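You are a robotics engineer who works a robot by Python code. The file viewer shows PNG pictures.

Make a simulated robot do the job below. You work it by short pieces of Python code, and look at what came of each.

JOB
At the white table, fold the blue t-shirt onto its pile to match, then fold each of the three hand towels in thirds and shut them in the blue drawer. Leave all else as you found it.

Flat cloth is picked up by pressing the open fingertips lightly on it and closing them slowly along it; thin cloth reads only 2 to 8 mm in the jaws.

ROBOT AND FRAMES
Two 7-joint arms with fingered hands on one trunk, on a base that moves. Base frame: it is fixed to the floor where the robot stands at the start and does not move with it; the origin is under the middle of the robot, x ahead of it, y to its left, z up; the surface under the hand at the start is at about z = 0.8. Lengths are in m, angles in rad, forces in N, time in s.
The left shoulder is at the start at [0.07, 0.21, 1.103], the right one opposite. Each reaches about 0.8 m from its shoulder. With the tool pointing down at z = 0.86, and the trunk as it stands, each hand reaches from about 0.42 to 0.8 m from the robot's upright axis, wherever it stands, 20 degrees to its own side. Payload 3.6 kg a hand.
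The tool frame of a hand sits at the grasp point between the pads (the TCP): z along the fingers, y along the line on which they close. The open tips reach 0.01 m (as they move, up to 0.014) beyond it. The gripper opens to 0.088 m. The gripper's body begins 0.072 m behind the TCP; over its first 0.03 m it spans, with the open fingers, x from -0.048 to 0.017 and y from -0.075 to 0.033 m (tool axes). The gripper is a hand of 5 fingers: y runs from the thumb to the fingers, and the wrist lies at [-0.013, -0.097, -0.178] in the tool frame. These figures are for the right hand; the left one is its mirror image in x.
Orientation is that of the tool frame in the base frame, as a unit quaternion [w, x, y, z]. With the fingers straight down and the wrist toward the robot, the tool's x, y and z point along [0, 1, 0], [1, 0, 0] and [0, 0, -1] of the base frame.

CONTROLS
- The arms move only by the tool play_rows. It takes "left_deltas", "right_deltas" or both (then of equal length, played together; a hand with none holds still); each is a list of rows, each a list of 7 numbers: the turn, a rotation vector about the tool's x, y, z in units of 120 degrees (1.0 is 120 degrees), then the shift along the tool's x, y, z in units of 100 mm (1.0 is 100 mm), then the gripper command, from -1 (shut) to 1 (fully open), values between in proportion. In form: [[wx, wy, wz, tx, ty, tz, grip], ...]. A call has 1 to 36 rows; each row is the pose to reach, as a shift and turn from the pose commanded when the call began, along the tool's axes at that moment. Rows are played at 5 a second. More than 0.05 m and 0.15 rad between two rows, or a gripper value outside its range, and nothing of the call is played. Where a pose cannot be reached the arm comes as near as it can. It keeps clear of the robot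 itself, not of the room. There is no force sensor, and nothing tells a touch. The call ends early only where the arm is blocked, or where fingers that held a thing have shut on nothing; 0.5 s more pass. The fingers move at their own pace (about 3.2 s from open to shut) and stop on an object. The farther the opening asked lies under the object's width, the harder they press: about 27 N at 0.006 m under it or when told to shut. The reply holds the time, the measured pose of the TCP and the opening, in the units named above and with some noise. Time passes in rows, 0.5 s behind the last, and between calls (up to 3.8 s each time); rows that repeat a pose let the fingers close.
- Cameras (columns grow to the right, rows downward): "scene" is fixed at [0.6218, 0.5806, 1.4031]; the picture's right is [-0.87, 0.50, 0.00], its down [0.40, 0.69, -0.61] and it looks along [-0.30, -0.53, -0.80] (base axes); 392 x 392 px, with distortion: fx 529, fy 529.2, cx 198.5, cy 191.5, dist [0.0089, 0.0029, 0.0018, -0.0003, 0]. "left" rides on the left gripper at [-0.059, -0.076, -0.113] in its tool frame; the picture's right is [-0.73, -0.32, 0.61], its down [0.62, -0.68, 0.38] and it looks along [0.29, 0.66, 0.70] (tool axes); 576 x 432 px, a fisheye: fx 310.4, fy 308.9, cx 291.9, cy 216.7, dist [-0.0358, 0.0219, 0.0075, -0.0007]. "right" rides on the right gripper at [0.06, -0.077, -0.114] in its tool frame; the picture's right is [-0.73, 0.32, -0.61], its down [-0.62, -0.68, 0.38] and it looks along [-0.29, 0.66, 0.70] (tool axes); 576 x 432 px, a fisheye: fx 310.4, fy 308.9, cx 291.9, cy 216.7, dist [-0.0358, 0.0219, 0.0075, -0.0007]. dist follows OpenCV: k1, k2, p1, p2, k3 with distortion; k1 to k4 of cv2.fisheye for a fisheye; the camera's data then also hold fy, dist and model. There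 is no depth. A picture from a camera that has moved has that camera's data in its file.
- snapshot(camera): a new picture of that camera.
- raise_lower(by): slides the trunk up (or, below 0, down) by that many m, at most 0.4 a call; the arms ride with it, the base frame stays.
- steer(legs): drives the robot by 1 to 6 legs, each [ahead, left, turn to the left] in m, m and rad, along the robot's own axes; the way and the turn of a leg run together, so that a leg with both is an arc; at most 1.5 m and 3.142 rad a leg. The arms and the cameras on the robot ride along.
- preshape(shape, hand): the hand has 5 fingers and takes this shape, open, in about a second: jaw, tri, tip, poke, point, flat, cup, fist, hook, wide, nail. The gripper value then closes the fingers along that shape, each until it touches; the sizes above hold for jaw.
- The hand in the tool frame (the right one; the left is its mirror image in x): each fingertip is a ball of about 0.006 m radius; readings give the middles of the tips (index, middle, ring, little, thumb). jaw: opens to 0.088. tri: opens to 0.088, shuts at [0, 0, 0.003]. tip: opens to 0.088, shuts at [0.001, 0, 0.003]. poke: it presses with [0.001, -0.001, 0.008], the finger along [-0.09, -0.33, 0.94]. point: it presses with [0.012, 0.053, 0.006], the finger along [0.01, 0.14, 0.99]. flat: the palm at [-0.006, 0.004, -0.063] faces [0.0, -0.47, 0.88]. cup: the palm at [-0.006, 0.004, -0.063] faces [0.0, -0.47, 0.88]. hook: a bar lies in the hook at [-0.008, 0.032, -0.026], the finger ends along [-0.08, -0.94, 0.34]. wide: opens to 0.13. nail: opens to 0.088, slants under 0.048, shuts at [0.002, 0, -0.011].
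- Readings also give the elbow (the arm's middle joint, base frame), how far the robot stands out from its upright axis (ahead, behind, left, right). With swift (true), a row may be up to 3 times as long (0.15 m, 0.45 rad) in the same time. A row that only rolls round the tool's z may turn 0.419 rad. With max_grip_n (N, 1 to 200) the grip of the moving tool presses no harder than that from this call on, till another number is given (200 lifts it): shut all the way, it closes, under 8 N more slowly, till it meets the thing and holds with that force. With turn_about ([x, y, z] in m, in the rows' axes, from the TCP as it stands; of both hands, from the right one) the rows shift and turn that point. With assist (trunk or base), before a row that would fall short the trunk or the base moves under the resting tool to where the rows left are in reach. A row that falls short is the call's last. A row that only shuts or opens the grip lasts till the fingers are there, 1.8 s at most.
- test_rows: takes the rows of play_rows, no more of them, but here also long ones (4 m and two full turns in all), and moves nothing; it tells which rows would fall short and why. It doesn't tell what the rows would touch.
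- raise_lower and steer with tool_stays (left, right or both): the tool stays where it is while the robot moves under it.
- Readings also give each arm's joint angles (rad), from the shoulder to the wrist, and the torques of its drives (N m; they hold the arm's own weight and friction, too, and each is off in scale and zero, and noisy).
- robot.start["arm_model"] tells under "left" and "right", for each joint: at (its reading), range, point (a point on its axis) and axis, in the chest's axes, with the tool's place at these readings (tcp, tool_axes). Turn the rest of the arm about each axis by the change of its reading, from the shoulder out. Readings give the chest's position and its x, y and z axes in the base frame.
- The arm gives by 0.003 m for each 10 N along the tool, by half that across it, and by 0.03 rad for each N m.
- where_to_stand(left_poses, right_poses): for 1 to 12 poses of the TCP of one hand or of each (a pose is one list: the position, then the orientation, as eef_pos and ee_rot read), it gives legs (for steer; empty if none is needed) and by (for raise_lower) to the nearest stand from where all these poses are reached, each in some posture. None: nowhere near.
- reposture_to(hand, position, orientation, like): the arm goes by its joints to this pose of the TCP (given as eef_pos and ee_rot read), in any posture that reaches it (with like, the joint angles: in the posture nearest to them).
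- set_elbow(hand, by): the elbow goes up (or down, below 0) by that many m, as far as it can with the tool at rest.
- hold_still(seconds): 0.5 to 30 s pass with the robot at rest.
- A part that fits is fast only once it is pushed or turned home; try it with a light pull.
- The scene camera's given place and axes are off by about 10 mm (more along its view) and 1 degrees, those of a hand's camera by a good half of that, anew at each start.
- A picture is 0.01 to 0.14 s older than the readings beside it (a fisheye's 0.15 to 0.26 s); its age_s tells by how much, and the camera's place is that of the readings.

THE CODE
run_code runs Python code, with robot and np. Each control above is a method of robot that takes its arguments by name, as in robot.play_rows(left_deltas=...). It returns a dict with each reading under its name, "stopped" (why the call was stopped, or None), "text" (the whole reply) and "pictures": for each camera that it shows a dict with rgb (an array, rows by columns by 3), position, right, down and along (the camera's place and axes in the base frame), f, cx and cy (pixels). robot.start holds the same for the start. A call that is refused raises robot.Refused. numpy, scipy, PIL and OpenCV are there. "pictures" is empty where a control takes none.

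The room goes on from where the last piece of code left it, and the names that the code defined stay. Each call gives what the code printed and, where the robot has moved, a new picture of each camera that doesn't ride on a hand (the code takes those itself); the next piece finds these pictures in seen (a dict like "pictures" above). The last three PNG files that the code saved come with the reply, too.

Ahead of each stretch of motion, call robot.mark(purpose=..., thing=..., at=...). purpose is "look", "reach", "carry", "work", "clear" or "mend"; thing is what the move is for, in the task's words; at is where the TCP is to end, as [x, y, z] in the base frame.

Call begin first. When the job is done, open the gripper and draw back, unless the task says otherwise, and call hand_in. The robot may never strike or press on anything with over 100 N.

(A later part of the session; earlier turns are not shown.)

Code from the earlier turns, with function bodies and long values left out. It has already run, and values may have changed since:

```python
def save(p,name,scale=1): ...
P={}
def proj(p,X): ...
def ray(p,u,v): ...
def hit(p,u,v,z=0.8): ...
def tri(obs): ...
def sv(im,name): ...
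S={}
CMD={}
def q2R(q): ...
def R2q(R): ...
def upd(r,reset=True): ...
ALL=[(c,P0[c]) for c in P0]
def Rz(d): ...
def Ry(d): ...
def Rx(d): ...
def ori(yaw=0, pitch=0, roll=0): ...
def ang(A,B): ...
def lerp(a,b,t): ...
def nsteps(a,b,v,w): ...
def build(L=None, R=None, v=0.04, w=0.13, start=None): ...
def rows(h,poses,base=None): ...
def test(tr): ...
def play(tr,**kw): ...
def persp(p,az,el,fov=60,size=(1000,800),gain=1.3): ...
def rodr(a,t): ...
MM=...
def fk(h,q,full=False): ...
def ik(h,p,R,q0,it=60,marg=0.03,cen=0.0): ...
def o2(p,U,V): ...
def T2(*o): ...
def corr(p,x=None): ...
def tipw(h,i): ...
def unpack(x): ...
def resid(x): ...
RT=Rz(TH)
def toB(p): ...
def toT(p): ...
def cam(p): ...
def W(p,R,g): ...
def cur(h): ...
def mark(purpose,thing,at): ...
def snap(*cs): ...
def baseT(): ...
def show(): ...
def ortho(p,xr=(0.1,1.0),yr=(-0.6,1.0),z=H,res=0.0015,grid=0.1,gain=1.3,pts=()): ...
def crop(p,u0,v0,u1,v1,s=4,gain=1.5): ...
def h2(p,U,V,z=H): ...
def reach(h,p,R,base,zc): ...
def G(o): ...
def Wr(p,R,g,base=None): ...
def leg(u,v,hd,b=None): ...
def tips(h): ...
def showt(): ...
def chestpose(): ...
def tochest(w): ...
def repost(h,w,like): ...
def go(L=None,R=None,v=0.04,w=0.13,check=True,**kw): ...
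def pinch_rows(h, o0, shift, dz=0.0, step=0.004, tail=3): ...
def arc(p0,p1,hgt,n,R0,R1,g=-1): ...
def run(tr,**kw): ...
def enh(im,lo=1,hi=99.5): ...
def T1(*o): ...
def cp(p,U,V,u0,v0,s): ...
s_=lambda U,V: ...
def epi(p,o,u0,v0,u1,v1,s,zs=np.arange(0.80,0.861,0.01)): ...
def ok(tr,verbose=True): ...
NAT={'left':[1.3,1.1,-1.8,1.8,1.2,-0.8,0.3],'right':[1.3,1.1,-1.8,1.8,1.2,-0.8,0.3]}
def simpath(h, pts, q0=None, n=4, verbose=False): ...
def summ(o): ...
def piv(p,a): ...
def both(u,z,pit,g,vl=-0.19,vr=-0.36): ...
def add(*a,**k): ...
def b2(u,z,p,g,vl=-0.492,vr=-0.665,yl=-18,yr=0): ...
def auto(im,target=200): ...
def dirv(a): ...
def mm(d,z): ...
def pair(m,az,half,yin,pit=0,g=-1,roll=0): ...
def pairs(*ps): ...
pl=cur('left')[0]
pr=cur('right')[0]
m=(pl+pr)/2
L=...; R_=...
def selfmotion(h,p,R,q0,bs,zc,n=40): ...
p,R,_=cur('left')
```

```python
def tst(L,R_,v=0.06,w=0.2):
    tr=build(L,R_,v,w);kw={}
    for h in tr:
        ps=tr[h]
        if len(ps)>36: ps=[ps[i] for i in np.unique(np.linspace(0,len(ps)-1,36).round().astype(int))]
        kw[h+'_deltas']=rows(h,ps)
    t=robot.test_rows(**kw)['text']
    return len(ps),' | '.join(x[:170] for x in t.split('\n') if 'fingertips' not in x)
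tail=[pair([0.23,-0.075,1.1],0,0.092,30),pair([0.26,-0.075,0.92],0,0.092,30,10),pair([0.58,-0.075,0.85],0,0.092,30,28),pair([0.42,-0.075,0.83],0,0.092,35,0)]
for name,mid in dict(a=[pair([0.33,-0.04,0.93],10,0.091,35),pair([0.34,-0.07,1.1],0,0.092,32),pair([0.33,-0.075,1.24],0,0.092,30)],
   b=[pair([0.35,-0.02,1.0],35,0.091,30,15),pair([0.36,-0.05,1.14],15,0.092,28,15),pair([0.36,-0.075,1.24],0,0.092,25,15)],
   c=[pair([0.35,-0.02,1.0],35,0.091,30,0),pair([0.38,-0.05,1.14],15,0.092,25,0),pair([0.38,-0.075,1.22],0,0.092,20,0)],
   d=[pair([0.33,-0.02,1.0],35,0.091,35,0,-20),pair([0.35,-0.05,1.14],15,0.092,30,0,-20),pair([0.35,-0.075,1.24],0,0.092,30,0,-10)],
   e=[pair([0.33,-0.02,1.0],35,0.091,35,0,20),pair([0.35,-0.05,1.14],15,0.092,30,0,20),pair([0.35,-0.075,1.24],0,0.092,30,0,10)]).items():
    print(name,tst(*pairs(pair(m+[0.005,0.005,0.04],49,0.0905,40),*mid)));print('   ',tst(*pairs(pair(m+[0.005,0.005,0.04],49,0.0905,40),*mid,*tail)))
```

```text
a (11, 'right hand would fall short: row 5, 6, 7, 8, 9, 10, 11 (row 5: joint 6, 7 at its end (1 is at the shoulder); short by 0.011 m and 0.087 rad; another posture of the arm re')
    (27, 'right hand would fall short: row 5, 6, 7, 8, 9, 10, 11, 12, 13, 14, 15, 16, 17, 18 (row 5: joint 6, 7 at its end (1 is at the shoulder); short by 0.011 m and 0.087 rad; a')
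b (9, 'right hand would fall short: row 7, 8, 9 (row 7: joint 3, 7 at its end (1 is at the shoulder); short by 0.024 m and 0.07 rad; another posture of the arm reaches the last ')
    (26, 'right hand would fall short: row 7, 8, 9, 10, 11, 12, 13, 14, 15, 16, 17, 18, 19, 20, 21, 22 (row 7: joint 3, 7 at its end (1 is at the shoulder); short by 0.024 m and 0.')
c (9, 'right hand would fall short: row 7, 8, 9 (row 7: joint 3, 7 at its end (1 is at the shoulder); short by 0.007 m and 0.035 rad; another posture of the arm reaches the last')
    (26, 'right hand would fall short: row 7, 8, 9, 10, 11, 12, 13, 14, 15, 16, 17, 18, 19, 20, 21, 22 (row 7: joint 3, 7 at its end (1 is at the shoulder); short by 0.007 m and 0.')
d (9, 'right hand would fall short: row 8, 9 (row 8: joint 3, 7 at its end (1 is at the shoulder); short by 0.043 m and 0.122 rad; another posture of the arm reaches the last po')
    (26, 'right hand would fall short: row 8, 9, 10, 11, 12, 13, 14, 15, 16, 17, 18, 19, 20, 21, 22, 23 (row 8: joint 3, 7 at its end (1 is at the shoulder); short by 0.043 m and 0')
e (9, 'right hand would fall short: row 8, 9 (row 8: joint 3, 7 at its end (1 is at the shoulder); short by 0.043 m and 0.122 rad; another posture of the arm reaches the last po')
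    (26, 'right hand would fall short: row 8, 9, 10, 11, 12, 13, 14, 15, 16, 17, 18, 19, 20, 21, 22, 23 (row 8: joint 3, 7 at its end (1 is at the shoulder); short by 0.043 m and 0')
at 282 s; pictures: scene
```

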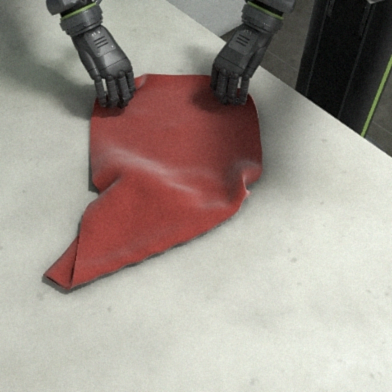

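```python
def simq(h,wps,q0=None,bs=None,zc=None,n=8,cen=0.0):
    bs=bs or baseT();zc=zc or 1.222;q=np.array(q0 if q0 is not None else S[h+'_joint angles']);prev=CMD[h];Rb=Rz(bs[2]);out=[]
    for w in wps:
        for j in range(n):
            x=lerp(prev,w,(j+1)/n);q,e=ik(h,Rb.T@(toT(x[0])-[bs[0],bs[1],zc]),Rb.T@RT.T@x[1],q,it=60,cen=cen)
        prev=w;out.append((q.round(2),round(e,3)))
    return out
for name,mid in dict(a=[pair([0.33,-0.04,0.93],10,0.091,35),pair([0.34,-0.07,1.1],0,0.092,32),pair([0.33,-0.075,1.24],0,0.092,30)],
   f=[pair([0.29,-0.02,0.95],45,0.091,35),pair([0.29,-0.03,1.1],35,0.092,32),pair([0.33,-0.075,1.24],0,0.092,30)],
   g=[pair([0.33,-0.02,0.95],45,0.091,35,-20),pair([0.33,-0.03,1.1],25,0.092,32,-20),pair([0.33,-0.075,1.24],0,0.092,30)],
   h=[pair([0.33,-0.02,0.95],45,0.091,35,20),pair([0.33,-0.03,1.1],25,0.092,32,20),pair([0.33,-0.075,1.24],0,0.092,30)],
   i=[pair([0.33,-0.02,0.95],45,0.091,35,0,-1,25),pair([0.33,-0.03,1.1],25,0.092,32,0,-1,25),pair([0.33,-0.075,1.24],0,0.092,30)],
   j=[pair([0.33,-0.02,0.95],45,0.091,35,0,-1,-25),pair([0.33,-0.03,1.1],25,0.092,32,0,-1,-25),pair([0.33,-0.075,1.24],0,0.092,30)],
   ).items():
    ps=pairs(pair(m+[0.005,0.005,0.04],49,0.0905,40),*mid)
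    print(name,tst(*ps))
    for o in simq('right',ps[1]): print('    ',o)
```

```text
a (11, 'right hand would fall short: row 5, 6, 7, 8, 9, 10, 11 (row 5: joint 6, 7 at its end (1 is at the shoulder); short by 0.011 m and 0.087 rad; another posture of the arm re')
     (array([ 1.53,  0.23, -2.29,  1.1 , -0.38,  0.62,  1.7 ]), np.float64(0.0))
     (array([ 1.95,  0.37, -2.54,  1.69, -0.88,  0.13,  2.97]), np.float64(0.046))
     (array([ 2.39,  0.48, -2.54,  1.77, -0.61,  0.44,  2.97]), np.float64(0.073))
     (array([ 2.7 ,  0.43, -2.54,  1.68, -0.43,  0.73,  2.97]), np.float64(0.062))
f (10, 'left hand would fall short: row 4, 5, 6 (row 4: joint 4 at its end (1 is at the shoulder); short by 0.009 m and 0.0 rad; another posture of the arm reaches the last pose; | right hand would fall short: row 9, 10 (row 9: joint 3, 7 at its end (1 is at the shoulder); short by 0.018 m and 0.087 rad; another posture of the arm reaches the last p')
     (array([ 1.53,  0.23, -2.29,  1.1 , -0.38,  0.62,  1.7 ]), np.float64(0.0))
     (array([ 1.92,  0.28, -2.43,  1.57, -0.34,  0.38,  2.04]), np.float64(0.0))
     (array([ 2.39,  0.31, -2.52,  1.78, -0.22,  0.43,  2.32]), np.float64(0.0))
     (array([ 2.7 ,  0.43, -2.54,  1.68, -0.43,  0.73,  2.97]), np.float64(0.062))
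g (9, 'right hand would fall short: row 8, 9 (row 8: joint 3, 7 at its end (1 is at the shoulder); short by 0.023 m and 0.105 rad; another posture of the arm reaches the last po')
     (array([ 1.53,  0.23, -2.29,  1.1 , -0.38,  0.62,  1.7 ]), np.float64(0.0))
     (array([ 1.92, -0.02, -2.53,  1.19, -0.44,  0.72,  2.27]), np.float64(0.0))
     (array([ 2.34,  0.09, -2.54,  1.47, -0.42,  0.79,  2.74]), np.float64(0.0))
     (array([ 2.7 ,  0.43, -2.54,  1.68, -0.43,  0.73,  2.97]), np.float64(0.062))
h (9, 'left hand would fall short: row 3, 4, 5, 6, 7 (row 3: joint 3, 6 at its end (1 is at the shoulder); short by 0.044 m and 0.157 rad; another posture of the arm reaches the | right hand would fall short: row 8, 9 (row 8: joint 3, 7 at its end (1 is at the shoulder); short by 0.042 m and 0.175 rad; another posture of the arm reaches the last po')
     (array([ 1.53,  0.23, -2.29,  1.1 , -0.38,  0.62,  1.7 ]), np.float64(0.0))
     (array([ 1.58,  0.5 , -2.06,  1.39, -0.25,  0.48,  1.65]), np.float64(0.0))
     (array([ 2.26,  0.57, -2.43,  1.91, -0.12,  0.05,  2.12]), np.float64(0.0))
     (array([ 2.7 ,  0.43, -2.54,  1.68, -0.43,  0.73,  2.97]), np.float64(0.062))
i (11, 'right hand would fall short: row 10, 11 (row 10: joint 3, 7 at its end (1 is at the shoulder); short by 0.013 m and 0.07 rad; another posture of the arm reaches the last ')
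     (array([ 1.53,  0.23, -2.29,  1.1 , -0.38,  0.62,  1.7 ]), np.float64(0.0))
     (array([ 1.6 ,  0.12, -2.26,  0.78, -0.18,  1.15,  2.03]), np.float64(0.0))
     (array([ 2.12,  0.42, -2.37,  1.46, -0.14,  0.77,  2.48]), np.float64(0.0))
     (array([ 2.7 ,  0.43, -2.54,  1.68, -0.43,  0.73,  2.97]), np.float64(0.062))
j (11, 'every row is in reach')
     (array([ 1.53,  0.23, -2.29,  1.1 , -0.38,  0.62,  1.7 ]), np.float64(0.0))
     (array([ 1.98,  0.22, -2.51,  1.71,  0.43, -0.13,  1.07]), np.float64(0.0))
     (array([ 2.49,  0.19, -2.54,  1.97,  1.21, -0.32,  0.88]), np.float64(0.0))
     (array([ 2.7 ,  0.53, -2.37,  1.87,  2.18, -0.74,  0.43]), np.float64(0.0))
at 282 s; pictures: scene
```

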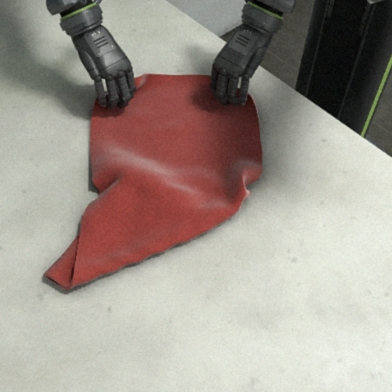

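```python
L,_=pairs(pair(m+[0.005,0.005,0.04],49,0.0905,40),pair([0.35,-0.02,0.95],42,0.091,35),pair([0.35,-0.03,1.1],22,0.092,32),pair([0.34,-0.075,1.25],0,0.092,30))
_,R_=pairs(pair(m+[0.005,0.005,0.04],49,0.0905,40,0,-1,-8),pair([0.35,-0.02,0.95],42,0.091,35,0,-1,-27),pair([0.35,-0.03,1.1],22,0.092,32,0,-1,-25),pair([0.34,-0.075,1.25],0,0.092,30))
t=pairs(*tail)
print(tst(L,R_,0.04,0.13));print(tst(L+t[0],R_+t[1]))
if 'every' in tst(L,R_,0.04,0.13)[1]:
    mark('work','red hand towel (spread it)',toT(R_[-1][0]))
    go(L,R_,v=[0.015,0.04,0.04,0.04])
    show()
    snap('left','right','scene')
    save(P['left'],'l.png',2); save(P['right'],'r.png',2)
```

```text
(15, 'every row is in reach')
(27, 'every row is in reach')
t 285.9 stopped None baseT [-0.158 -0.071 -0.914] chest z 1.2228
left [0.3401 0.0163 1.2499] cmd [0.34  0.017 1.25 ] angerr 0.004 open 0.0052 q [2.295, 0.745, -1.803, 1.861, 1.78, -1.152, 0.634] elbow [0.11 0.32 1.38]
right [ 0.3391 -0.1676  1.2497] cmd [ 0.34  -0.167  1.25 ] angerr 0.002 open 0.0075 q [2.553, 0.632, -2.152, 1.845, 2.005, -0.911, 0.524] elbow [ 0.07 -0.45  1.43]
at 286 s; pictures: scene, l.png, r.png
```

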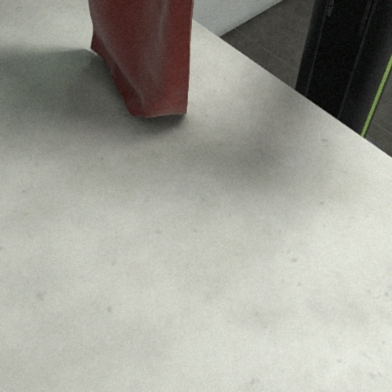

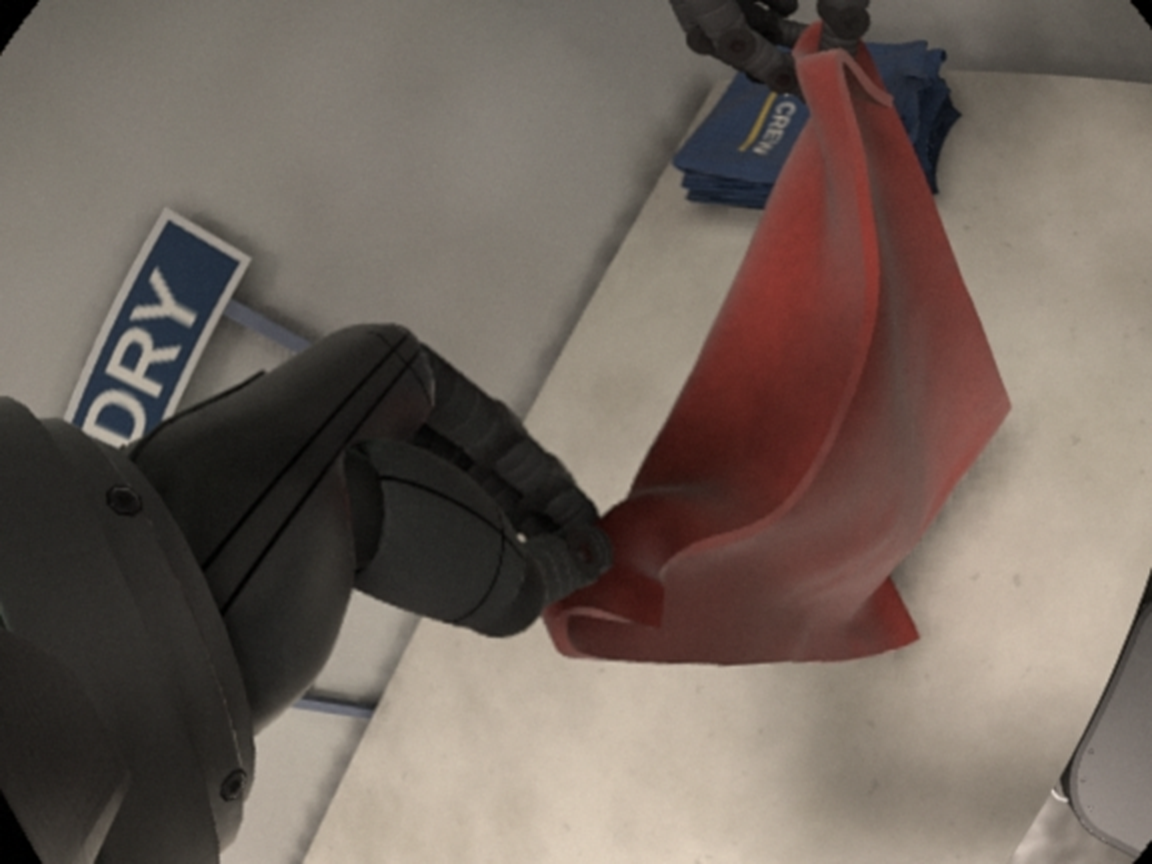

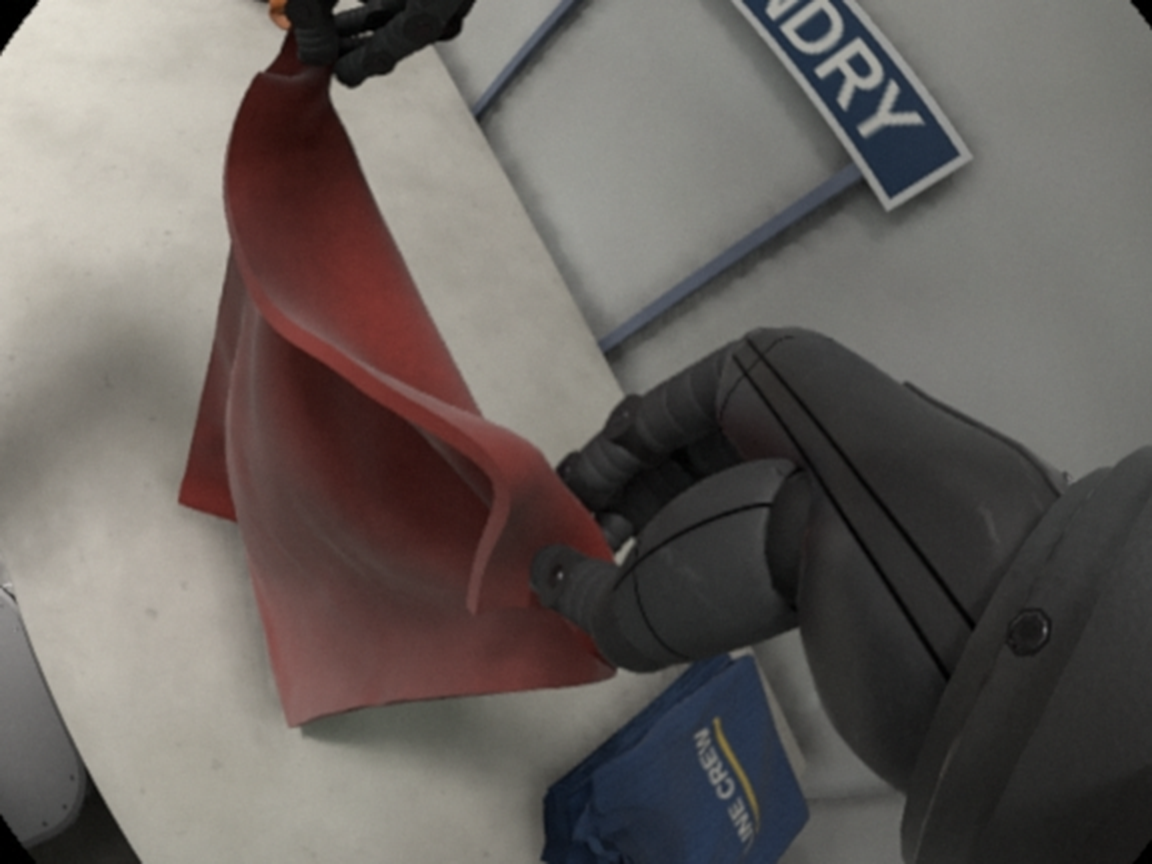

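```python
T2((P['left'],918,637),(P['right'],180,502))
T2((P['left'],1010,406),(P['right'],290,726))
T2((P['left'],660,626),(P['right'],262,72))
T2((P['left'],892,103),(P['right'],472,612))
sv(crop(P['scene'],60,0,220,150,5,1.6),'c.png')
print(hit(P['scene'],186,114,0.81),hit(P['scene'],92,48,0.81),hit(P['scene'],135,116,0.81))
```

```text
[ 0.3283 -0.0098  0.8137] [0.0005 0.0005]
[ 0.3256 -0.2222  0.8485] [0.0017 0.0017]
[0.3261 0.0261 1.2277] [0.0032 0.0032]
[ 0.3273 -0.17    1.2222] [0. 0.]
[0.33440304 0.00173229 0.81      ] [ 0.35107216 -0.22926109  0.81      ] [ 0.39712173 -0.04911325  0.81      ]
at 286 s; pictures: c.png
```

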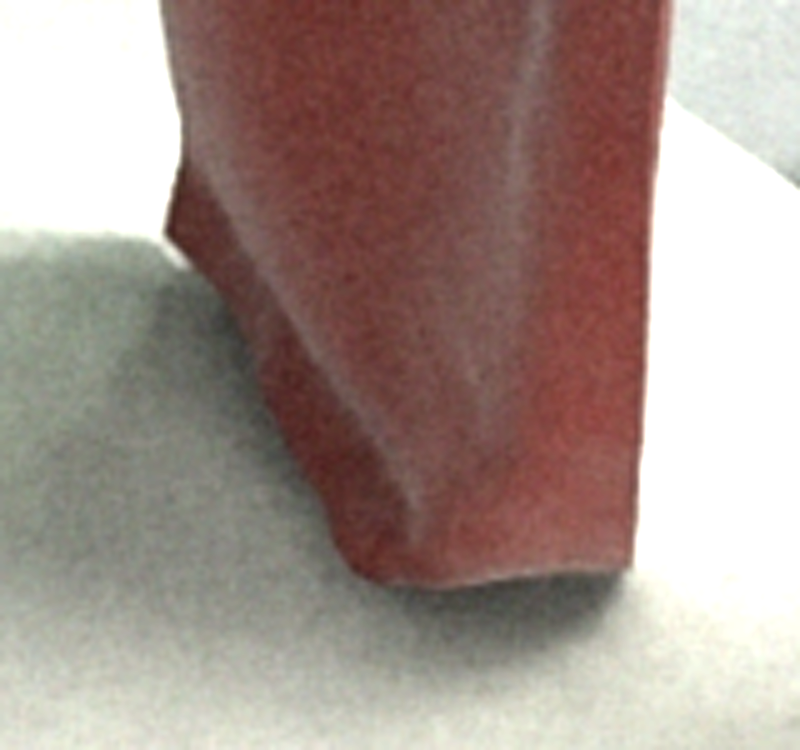

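```python
for bu in (-0.20,-0.23,-0.26):
  for pit0 in (0,-15,15):
    bs=(bu,-0.17,0);zc=1.222;vl=-0.17+0.098
    pts=[([bu+0.498,vl,1.25],ori(-30),bs,zc),([0.115,vl,1.21],ori(-25,pit0),bs,zc),([0.115,vl,1.08],ori(-25,pit0),bs,zc),([0.22,vl,0.92],ori(-25,0),bs,zc),([0.51,vl,0.86],ori(-20,20),bs,zc),([0.54,vl,0.85],ori(-20,25),bs,zc)]
    print(bu,pit0,summ(simpath('left',pts,S['left_joint angles'])))
```

```text
-0.2 0 ok 0.007 0.059 0.042 ok ok
-0.2 -15 ok ok 0.015 0.011 ok ok
-0.2 15 ok 0.050 0.101 0.071 ok ok
-0.23 0 ok ok 0.036 0.017 ok 0.009
-0.23 -15 ok ok ok ok ok 0.009
-0.23 15 ok 0.033 0.077 0.045 ok 0.009
-0.26 0 ok ok 0.012 ok 0.010 0.043
-0.26 -15 ok ok ok ok 0.010 0.038
-0.26 15 ok 0.013 0.051 0.019 0.010 0.038
at 286 s; pictures: none, as the robot has not moved
```

```python
mark('carry','red hand towel',[0.27,-0.26,1.25])
upd(robot.steer(legs=[leg(-0.225,-0.17,0)]));print(baseT())
vc=-0.17
def pr2(u,z,half=0.097,yin=25,pit=0,du=0.0,g=-1,v=None,dz=0.0):
    v=vc if v is None else v
    return W([u+du/2,v+half,z+dz/2],ori(-yin,pit),g),W([u-du/2,v-half,z-dz/2],ori(yin,pit),g)
L,R_=pairs(pr2(0.12,1.22,pit=-15,dz=0.02),pr2(0.115,1.08,pit=-15,dz=0.03),pr2(0.22,0.93,pit=0,du=0.02,dz=0.02),pr2(0.36,0.875,pit=10,du=0.03),pr2(0.48,0.865,pit=20,du=0.03,yin=22))
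print(tst(L,R_,0.04,0.13))
mark('work','red hand towel (lay it flat)',toT(R_[-1][0]))
go(L,R_,v=[0.04,0.04,0.035,0.035,0.03])
show()
snap('left','right','scene')
save(P['left'],'l.png',2); save(P['right'],'r.png',2)
```

```text
(np.float64(-0.22906776070074067), np.float64(-0.16688322566258187), np.float64(0.0029305796949579133))
(21, 'every row is in reach')
t 294.2 stopped None baseT [-0.229 -0.167  0.003] chest z 1.2241
left [ 0.4951 -0.0727  0.8647] cmd [ 0.495 -0.073  0.865] angerr 0.003 open 0.0049 q [1.351, 0.353, -2.011, 0.962, 0.365, -0.199, 1.454] elbow [0.13 0.12 1.15]
right [ 0.4652 -0.2669  0.865 ] cmd [ 0.465 -0.267  0.865] angerr 0.002 open 0.007 q [1.353, 0.443, -1.981, 1.178, 0.211, -0.335, 1.569] elbow [ 0.13 -0.49  1.15]
at 295 s; pictures: scene, l.png, r.png
```

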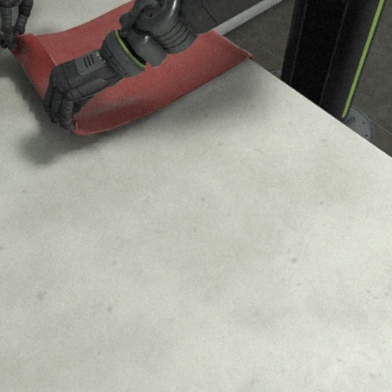

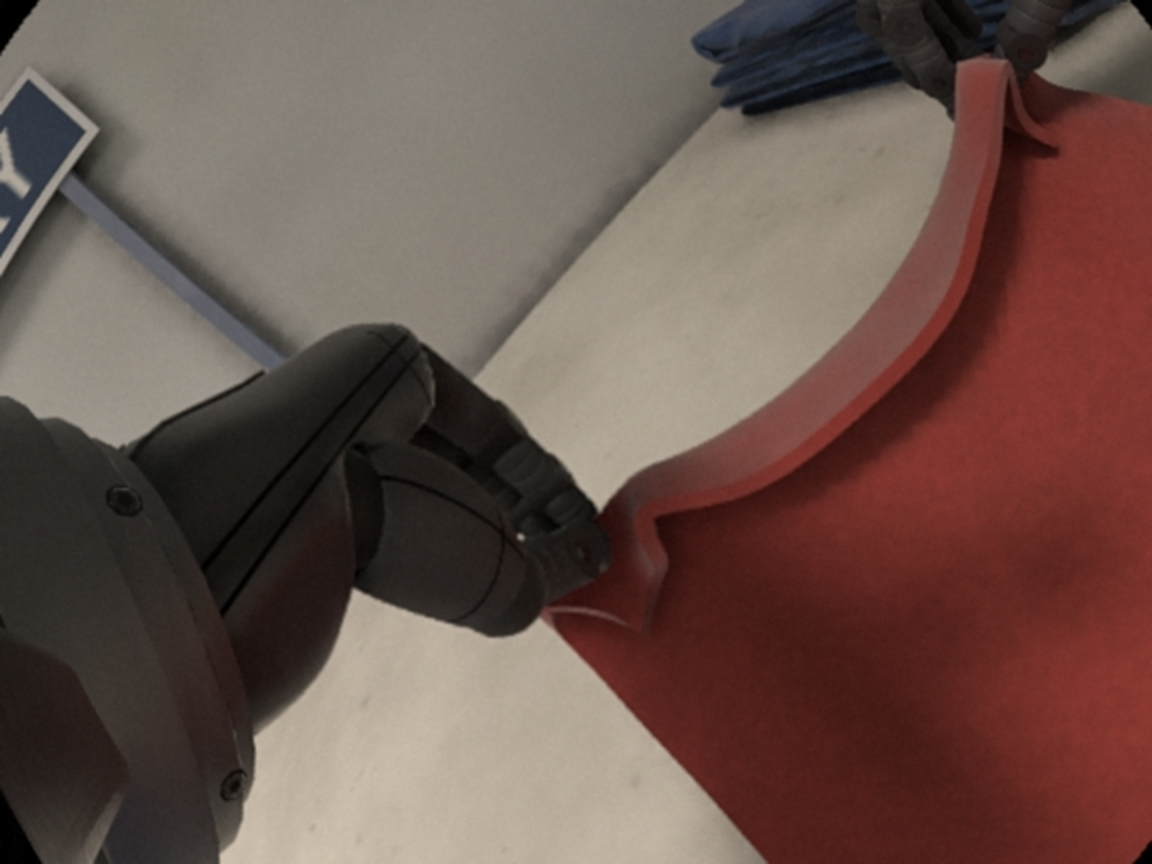

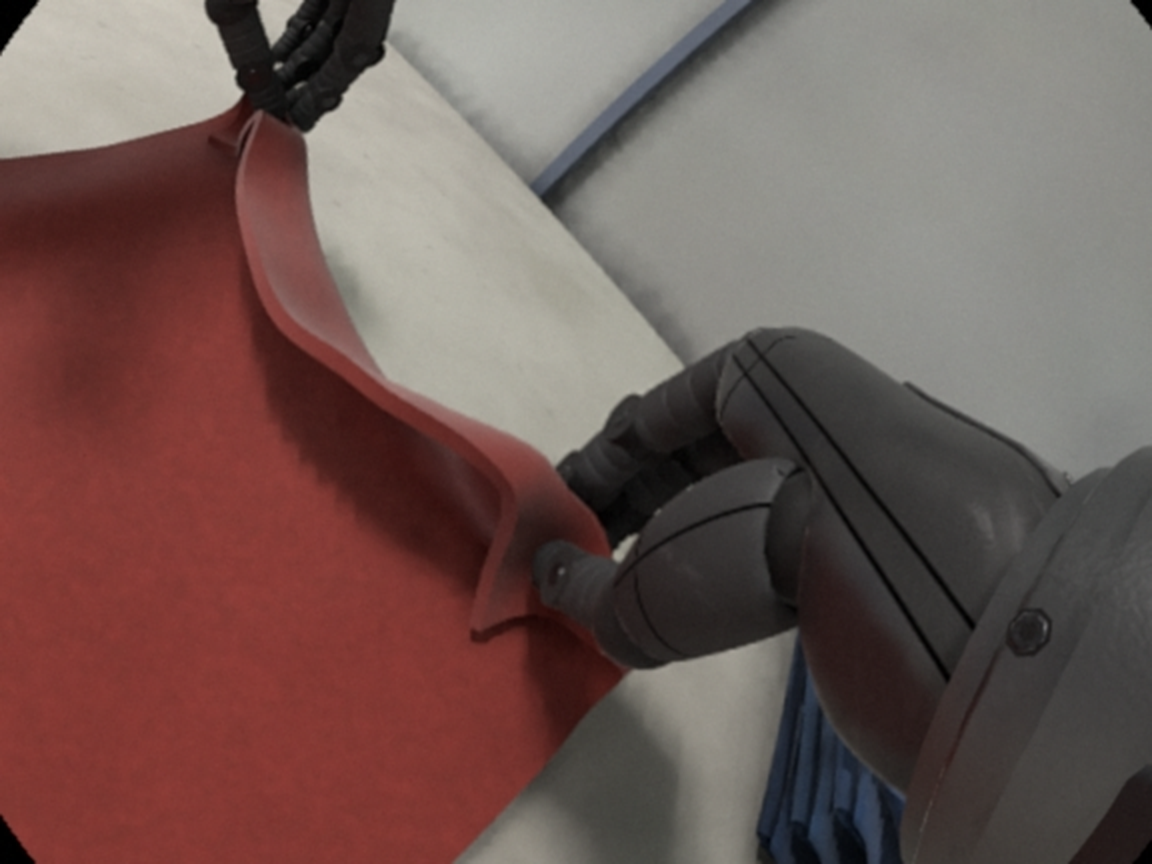

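```python
sv(ortho(P['scene'],(0.05,0.6),(-0.35,0.1),0.800,0.0007,0.05,1.5),'o.png')
sv(crop(P['scene'],170,0,300,100,7,1.8),'c.png')
a=ortho(P['left'],(0.25,0.6),(-0.35,0.05),0.803,0.0008,0.05,1.5);b=ortho(P['right'],(0.25,0.6),(-0.35,0.05),0.803,0.0008,0.05,1.5)
sv(np.hstack([a,b]),'o2.png')
```

```text
at 295 s; pictures: o.png, c.png, o2.png
```

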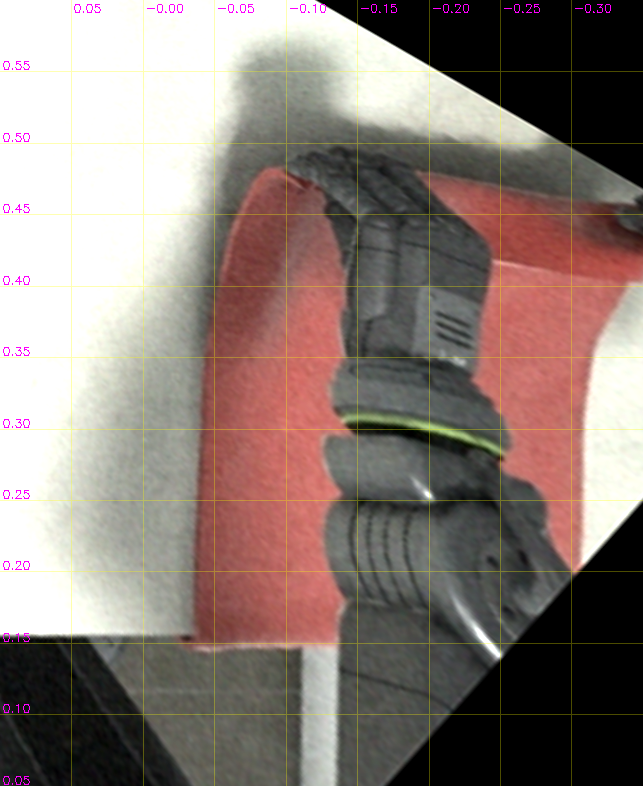

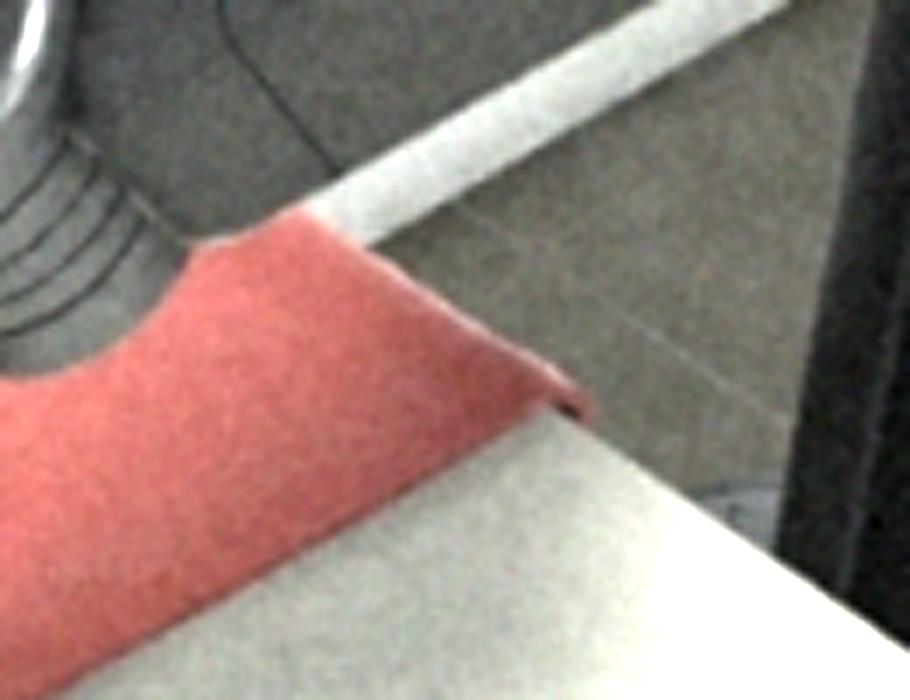

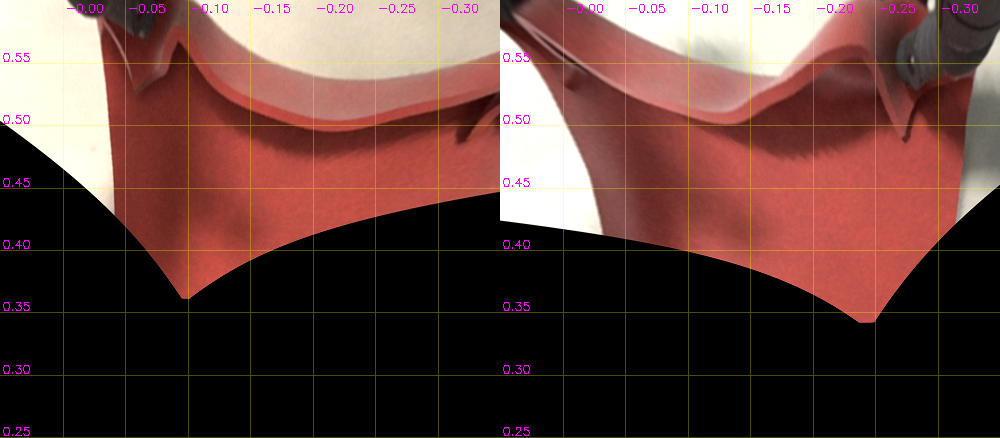

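```python
pl_,pr_,ps_=[cam(x[1]) for x in ALL[-6:-3]]
print([x[0] for x in ALL[-6:-3]])
T2((pl_,918,637),(pr_,180,502),(ps_,186.5*2+.5,113.5*2+.5))
T2((pl_,1010,406),(pr_,290,726),(ps_,93*2+.5,46.5*2+.5))
T2((pl_,1010,406),(ps_,93*2+.5,46.5*2+.5))
T2((pr_,290,726),(ps_,93*2+.5,46.5*2+.5))
print('now');
T2((P['left'],647,630),(P['right'],212,141))
T2((P['left'],1057,150),(P['right'],478,638))
T2((P['left'],1003,62),(P['right'],510,490))
T2((P['left'],645,515),(P['right'],257,115))
```

```text
['left', 'right', 'scene']
[ 0.3293 -0.0073  0.8016] [0.0031 0.0006 0.0029]
[ 0.3363 -0.2367  0.802 ] [0.0069 0.0085 0.0072]
[ 0.3353 -0.2487  0.7917] [0.0027 0.0027]
[ 0.3396 -0.2321  0.8044] [0.0067 0.0067]
now
[ 0.4851 -0.0666  0.8389] [0.0001 0.0001]
[ 0.4593 -0.2707  0.8339] [0.0007 0.0007]
[ 0.4507 -0.2471  0.8791] [0.0015 0.0015]
[ 0.48   -0.09    0.8663] [0.0007 0.0007]
at 295 s; pictures: none, as the robot has not moved
```

```python
mark('work','red hand towel (lay it flat)',[0.525,-0.267,0.865])
upd(robot.steer(legs=[[0.06,0,0]]));show()
snap('scene')
sv(ortho(P['scene'],(0.05,0.6),(-0.35,0.1),0.800,0.0007,0.05,1.5),'o.png')
sv(crop(P['scene'],170,0,300,100,7,1.8),'c.png')
```

```text
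t 296.4 stopped None baseT [-0.158 -0.171  0.06 ] chest z 1.2241
left [ 0.5563 -0.0725  0.8653] cmd [ 0.5563 -0.0725  0.8653] angerr 0.000 open 0.0049 q [1.349, 0.353, -2.005, 0.96, 0.361, -0.201, 1.454] elbow [0.2  0.12 1.15]
right [ 0.5261 -0.2671  0.8654] cmd [ 0.5261 -0.2671  0.8654] angerr 0.000 open 0.007 q [1.353, 0.443, -1.979, 1.178, 0.211, -0.337, 1.569] elbow [ 0.19 -0.49  1.15]
at 297 s; pictures: scene, o.png, c.png
```

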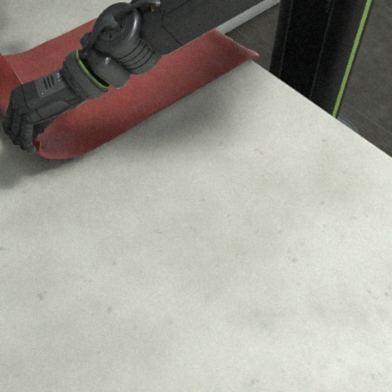

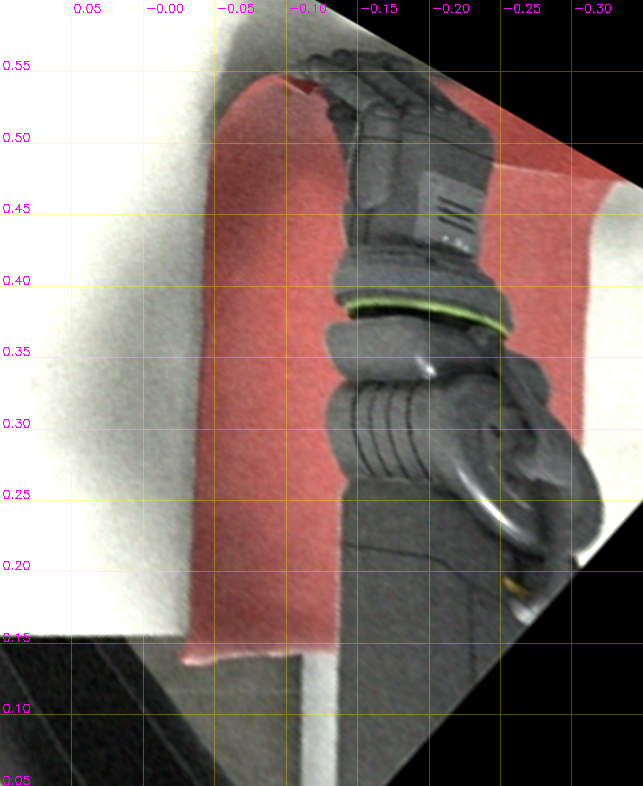

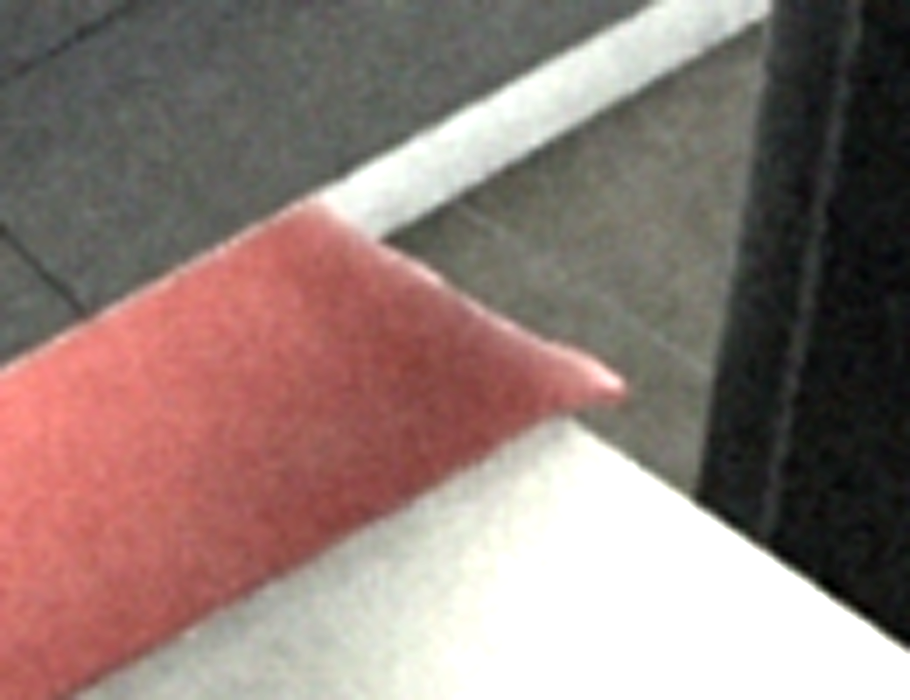

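```python
def two(ul,ur,z,yin,pit,g=-1,vl=-0.0725,vr=-0.266,zr=None):
    return W([ul,vl,z],ori(-yin,pit),g),W([ur,vr,z if zr is None else zr],ori(yin,pit),g)
L,R_=pairs(two(0.52,0.50,0.89,23,17,zr=0.882),two(0.46,0.455,0.905,25,12,zr=0.895),two(0.40,0.405,0.89,28,8,zr=0.882),two(0.355,0.368,0.855,30,5,zr=0.853),two(0.330,0.349,0.823,32,5))
print(tst(L,R_,0.03,0.13))
mark('work','red hand towel (first fold)',toT(R_[-1][0]))
go(L,R_,v=[0.03,0.03,0.03,0.025,0.015])
show()
snap('left','right','scene')
save(P['left'],'l.png',1); save(P['right'],'r.png',1)
sv(ortho(P['scene'],(0.05,0.6),(-0.35,0.1),0.803,0.0007,0.05,1.5),'o.png')
```

```text
(12, 'every row is in reach')
t 300.0 stopped None baseT [-0.158 -0.171  0.06 ] chest z 1.2241
left [ 0.3303 -0.0727  0.8234] cmd [ 0.33   -0.0725  0.823 ] angerr 0.003 open 0.0049 q [1.428, 0.686, -2.18, 1.855, 0.246, -0.597, 1.487] elbow [0.16 0.21 1.17]
right [ 0.3488 -0.266   0.8231] cmd [ 0.349 -0.266  0.823] angerr 0.002 open 0.0064 q [1.445, 0.639, -2.189, 1.784, 0.291, -0.56, 1.484] elbow [ 0.17 -0.55  1.18]
at 300 s; pictures: scene, l.png, r.png, o.png
```

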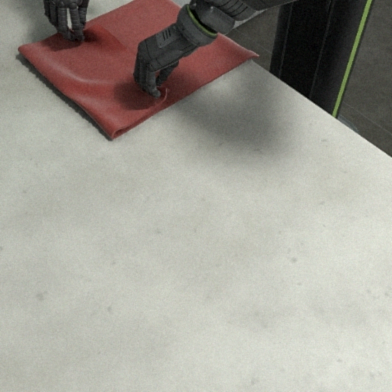

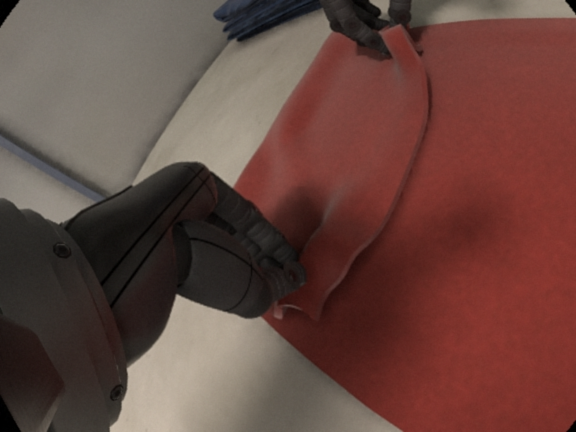

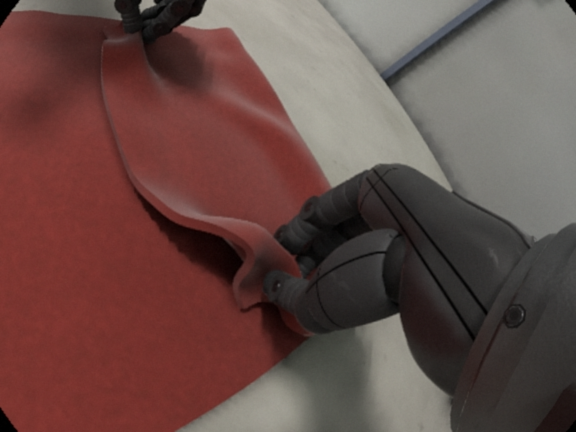

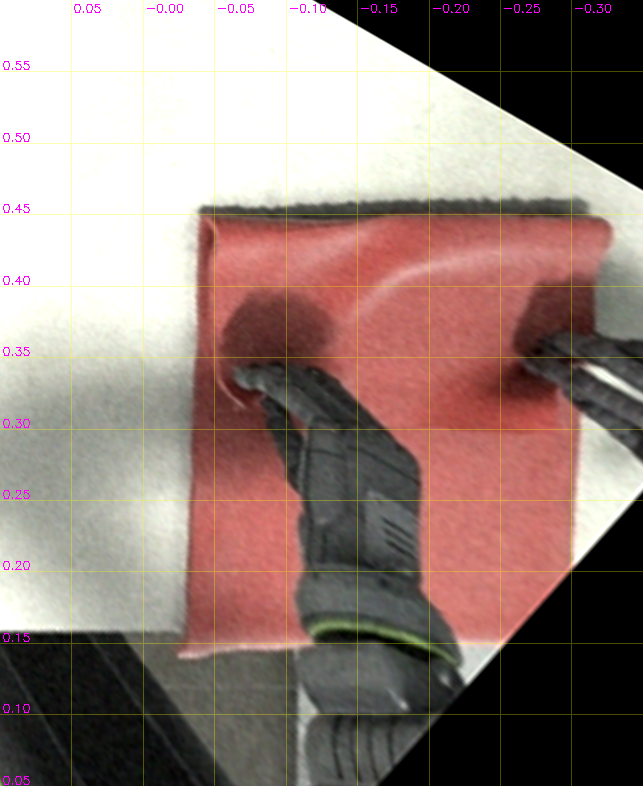

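```python
a=ortho(P['left'],(0.15,0.5),(-0.35,0.02),0.806,0.0007,0.05,1.7);b=ortho(P['right'],(0.15,0.5),(-0.35,0.02),0.806,0.0007,0.05,1.7)
sv(np.hstack([a,b]),'o2.png')
sv(crop(P['scene'],0,0,200,160,5,1.6),'c.png')
```

```text
at 300 s; pictures: o2.png, c.png
```

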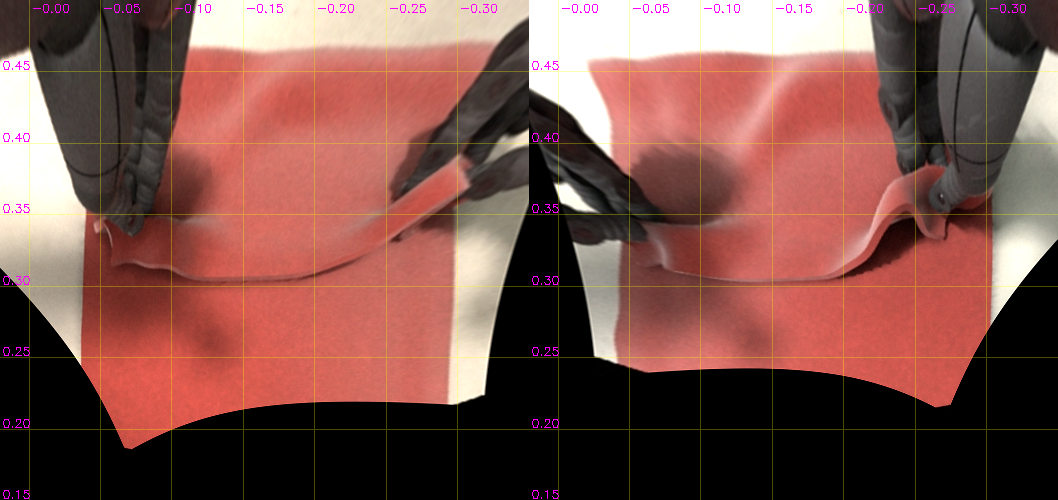

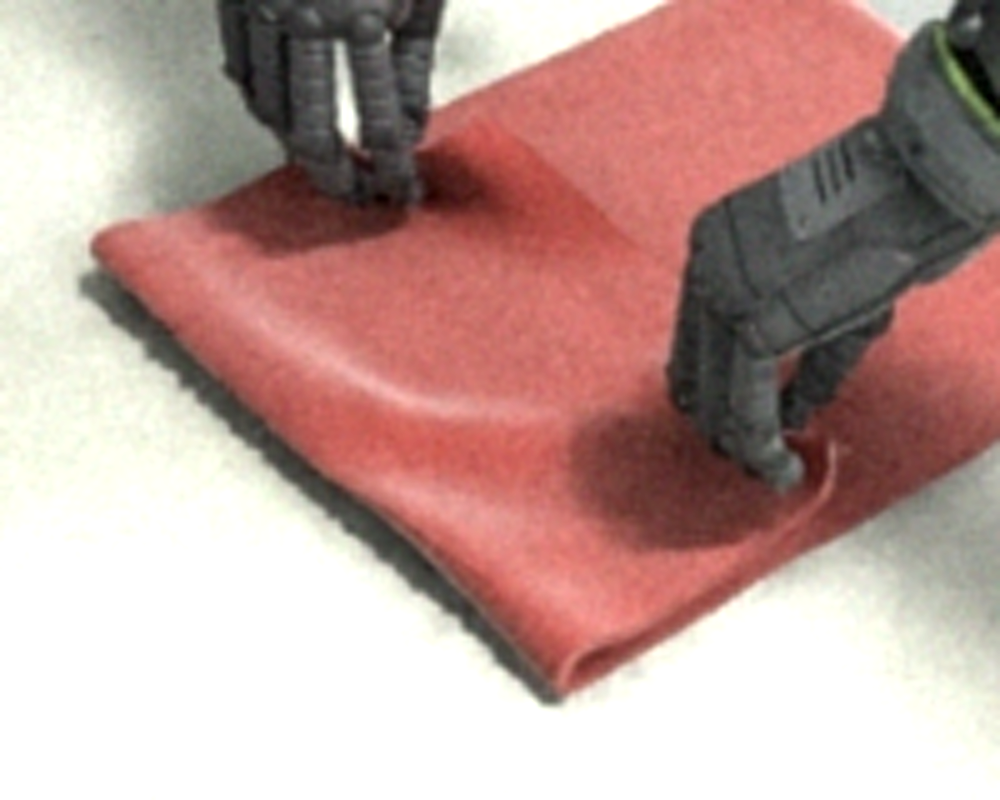

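```python
pl,Rl,_=cur('left');pr,Rr,_=cur('right')
mark('clear','red hand towel',[0.29,-0.266,0.88])
def rel(p,R,o,dz,sh=0.8): return W(p-R[:,1]*sh*(o-0.005)/2+[0,0,dz],R,G(o))
L=[rel(pl,Rl,0.02,0.002),rel(pl,Rl,0.035,0.006),rel(pl,Rl,0.05,0.014),rel(pl,Rl,0.055,0.04),W([0.27,-0.075,0.885],ori(-15,35),G(0.06))]
R_=[rel(pr,Rr,0.02,0.002),rel(pr,Rr,0.035,0.006),rel(pr,Rr,0.05,0.014),rel(pr,Rr,0.055,0.04),W([0.27,-0.262,0.885],ori(15,35),G(0.06))]
go(L,R_,v=[0.005,0.005,0.005,0.015,0.03])
mark('reach','red hand towel near end',[0.10,-0.262,0.885])
upd(robot.steer(legs=[leg(-0.335,-0.168,0)]));show()
snap('left','right','scene')
save(P['left'],'l.png',2); save(P['right'],'r.png',2)
sv(ortho(P['scene'],(0.05,0.6),(-0.35,0.1),0.803,0.0007,0.05,1.5),'o.png')
```

```text
t 305.4 stopped None baseT [-0.339 -0.169  0.118] chest z 1.2237
left [ 0.0919 -0.072   0.8847] cmd [ 0.0919 -0.072   0.8847] angerr 0.000 open 0.0603 q [1.035, 0.848, -2.005, 2.231, -0.618, -1.274, 1.866] elbow [-0.09  0.25  1.1 ]
right [ 0.0924 -0.2591  0.8848] cmd [ 0.0924 -0.2591  0.8848] angerr 0.000 open 0.0618 q [1.042, 0.813, -2.014, 2.225, -0.6, -1.307, 1.864] elbow [-0.08 -0.59  1.1 ]
at 305 s; pictures: scene, l.png, r.png, o.png
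```

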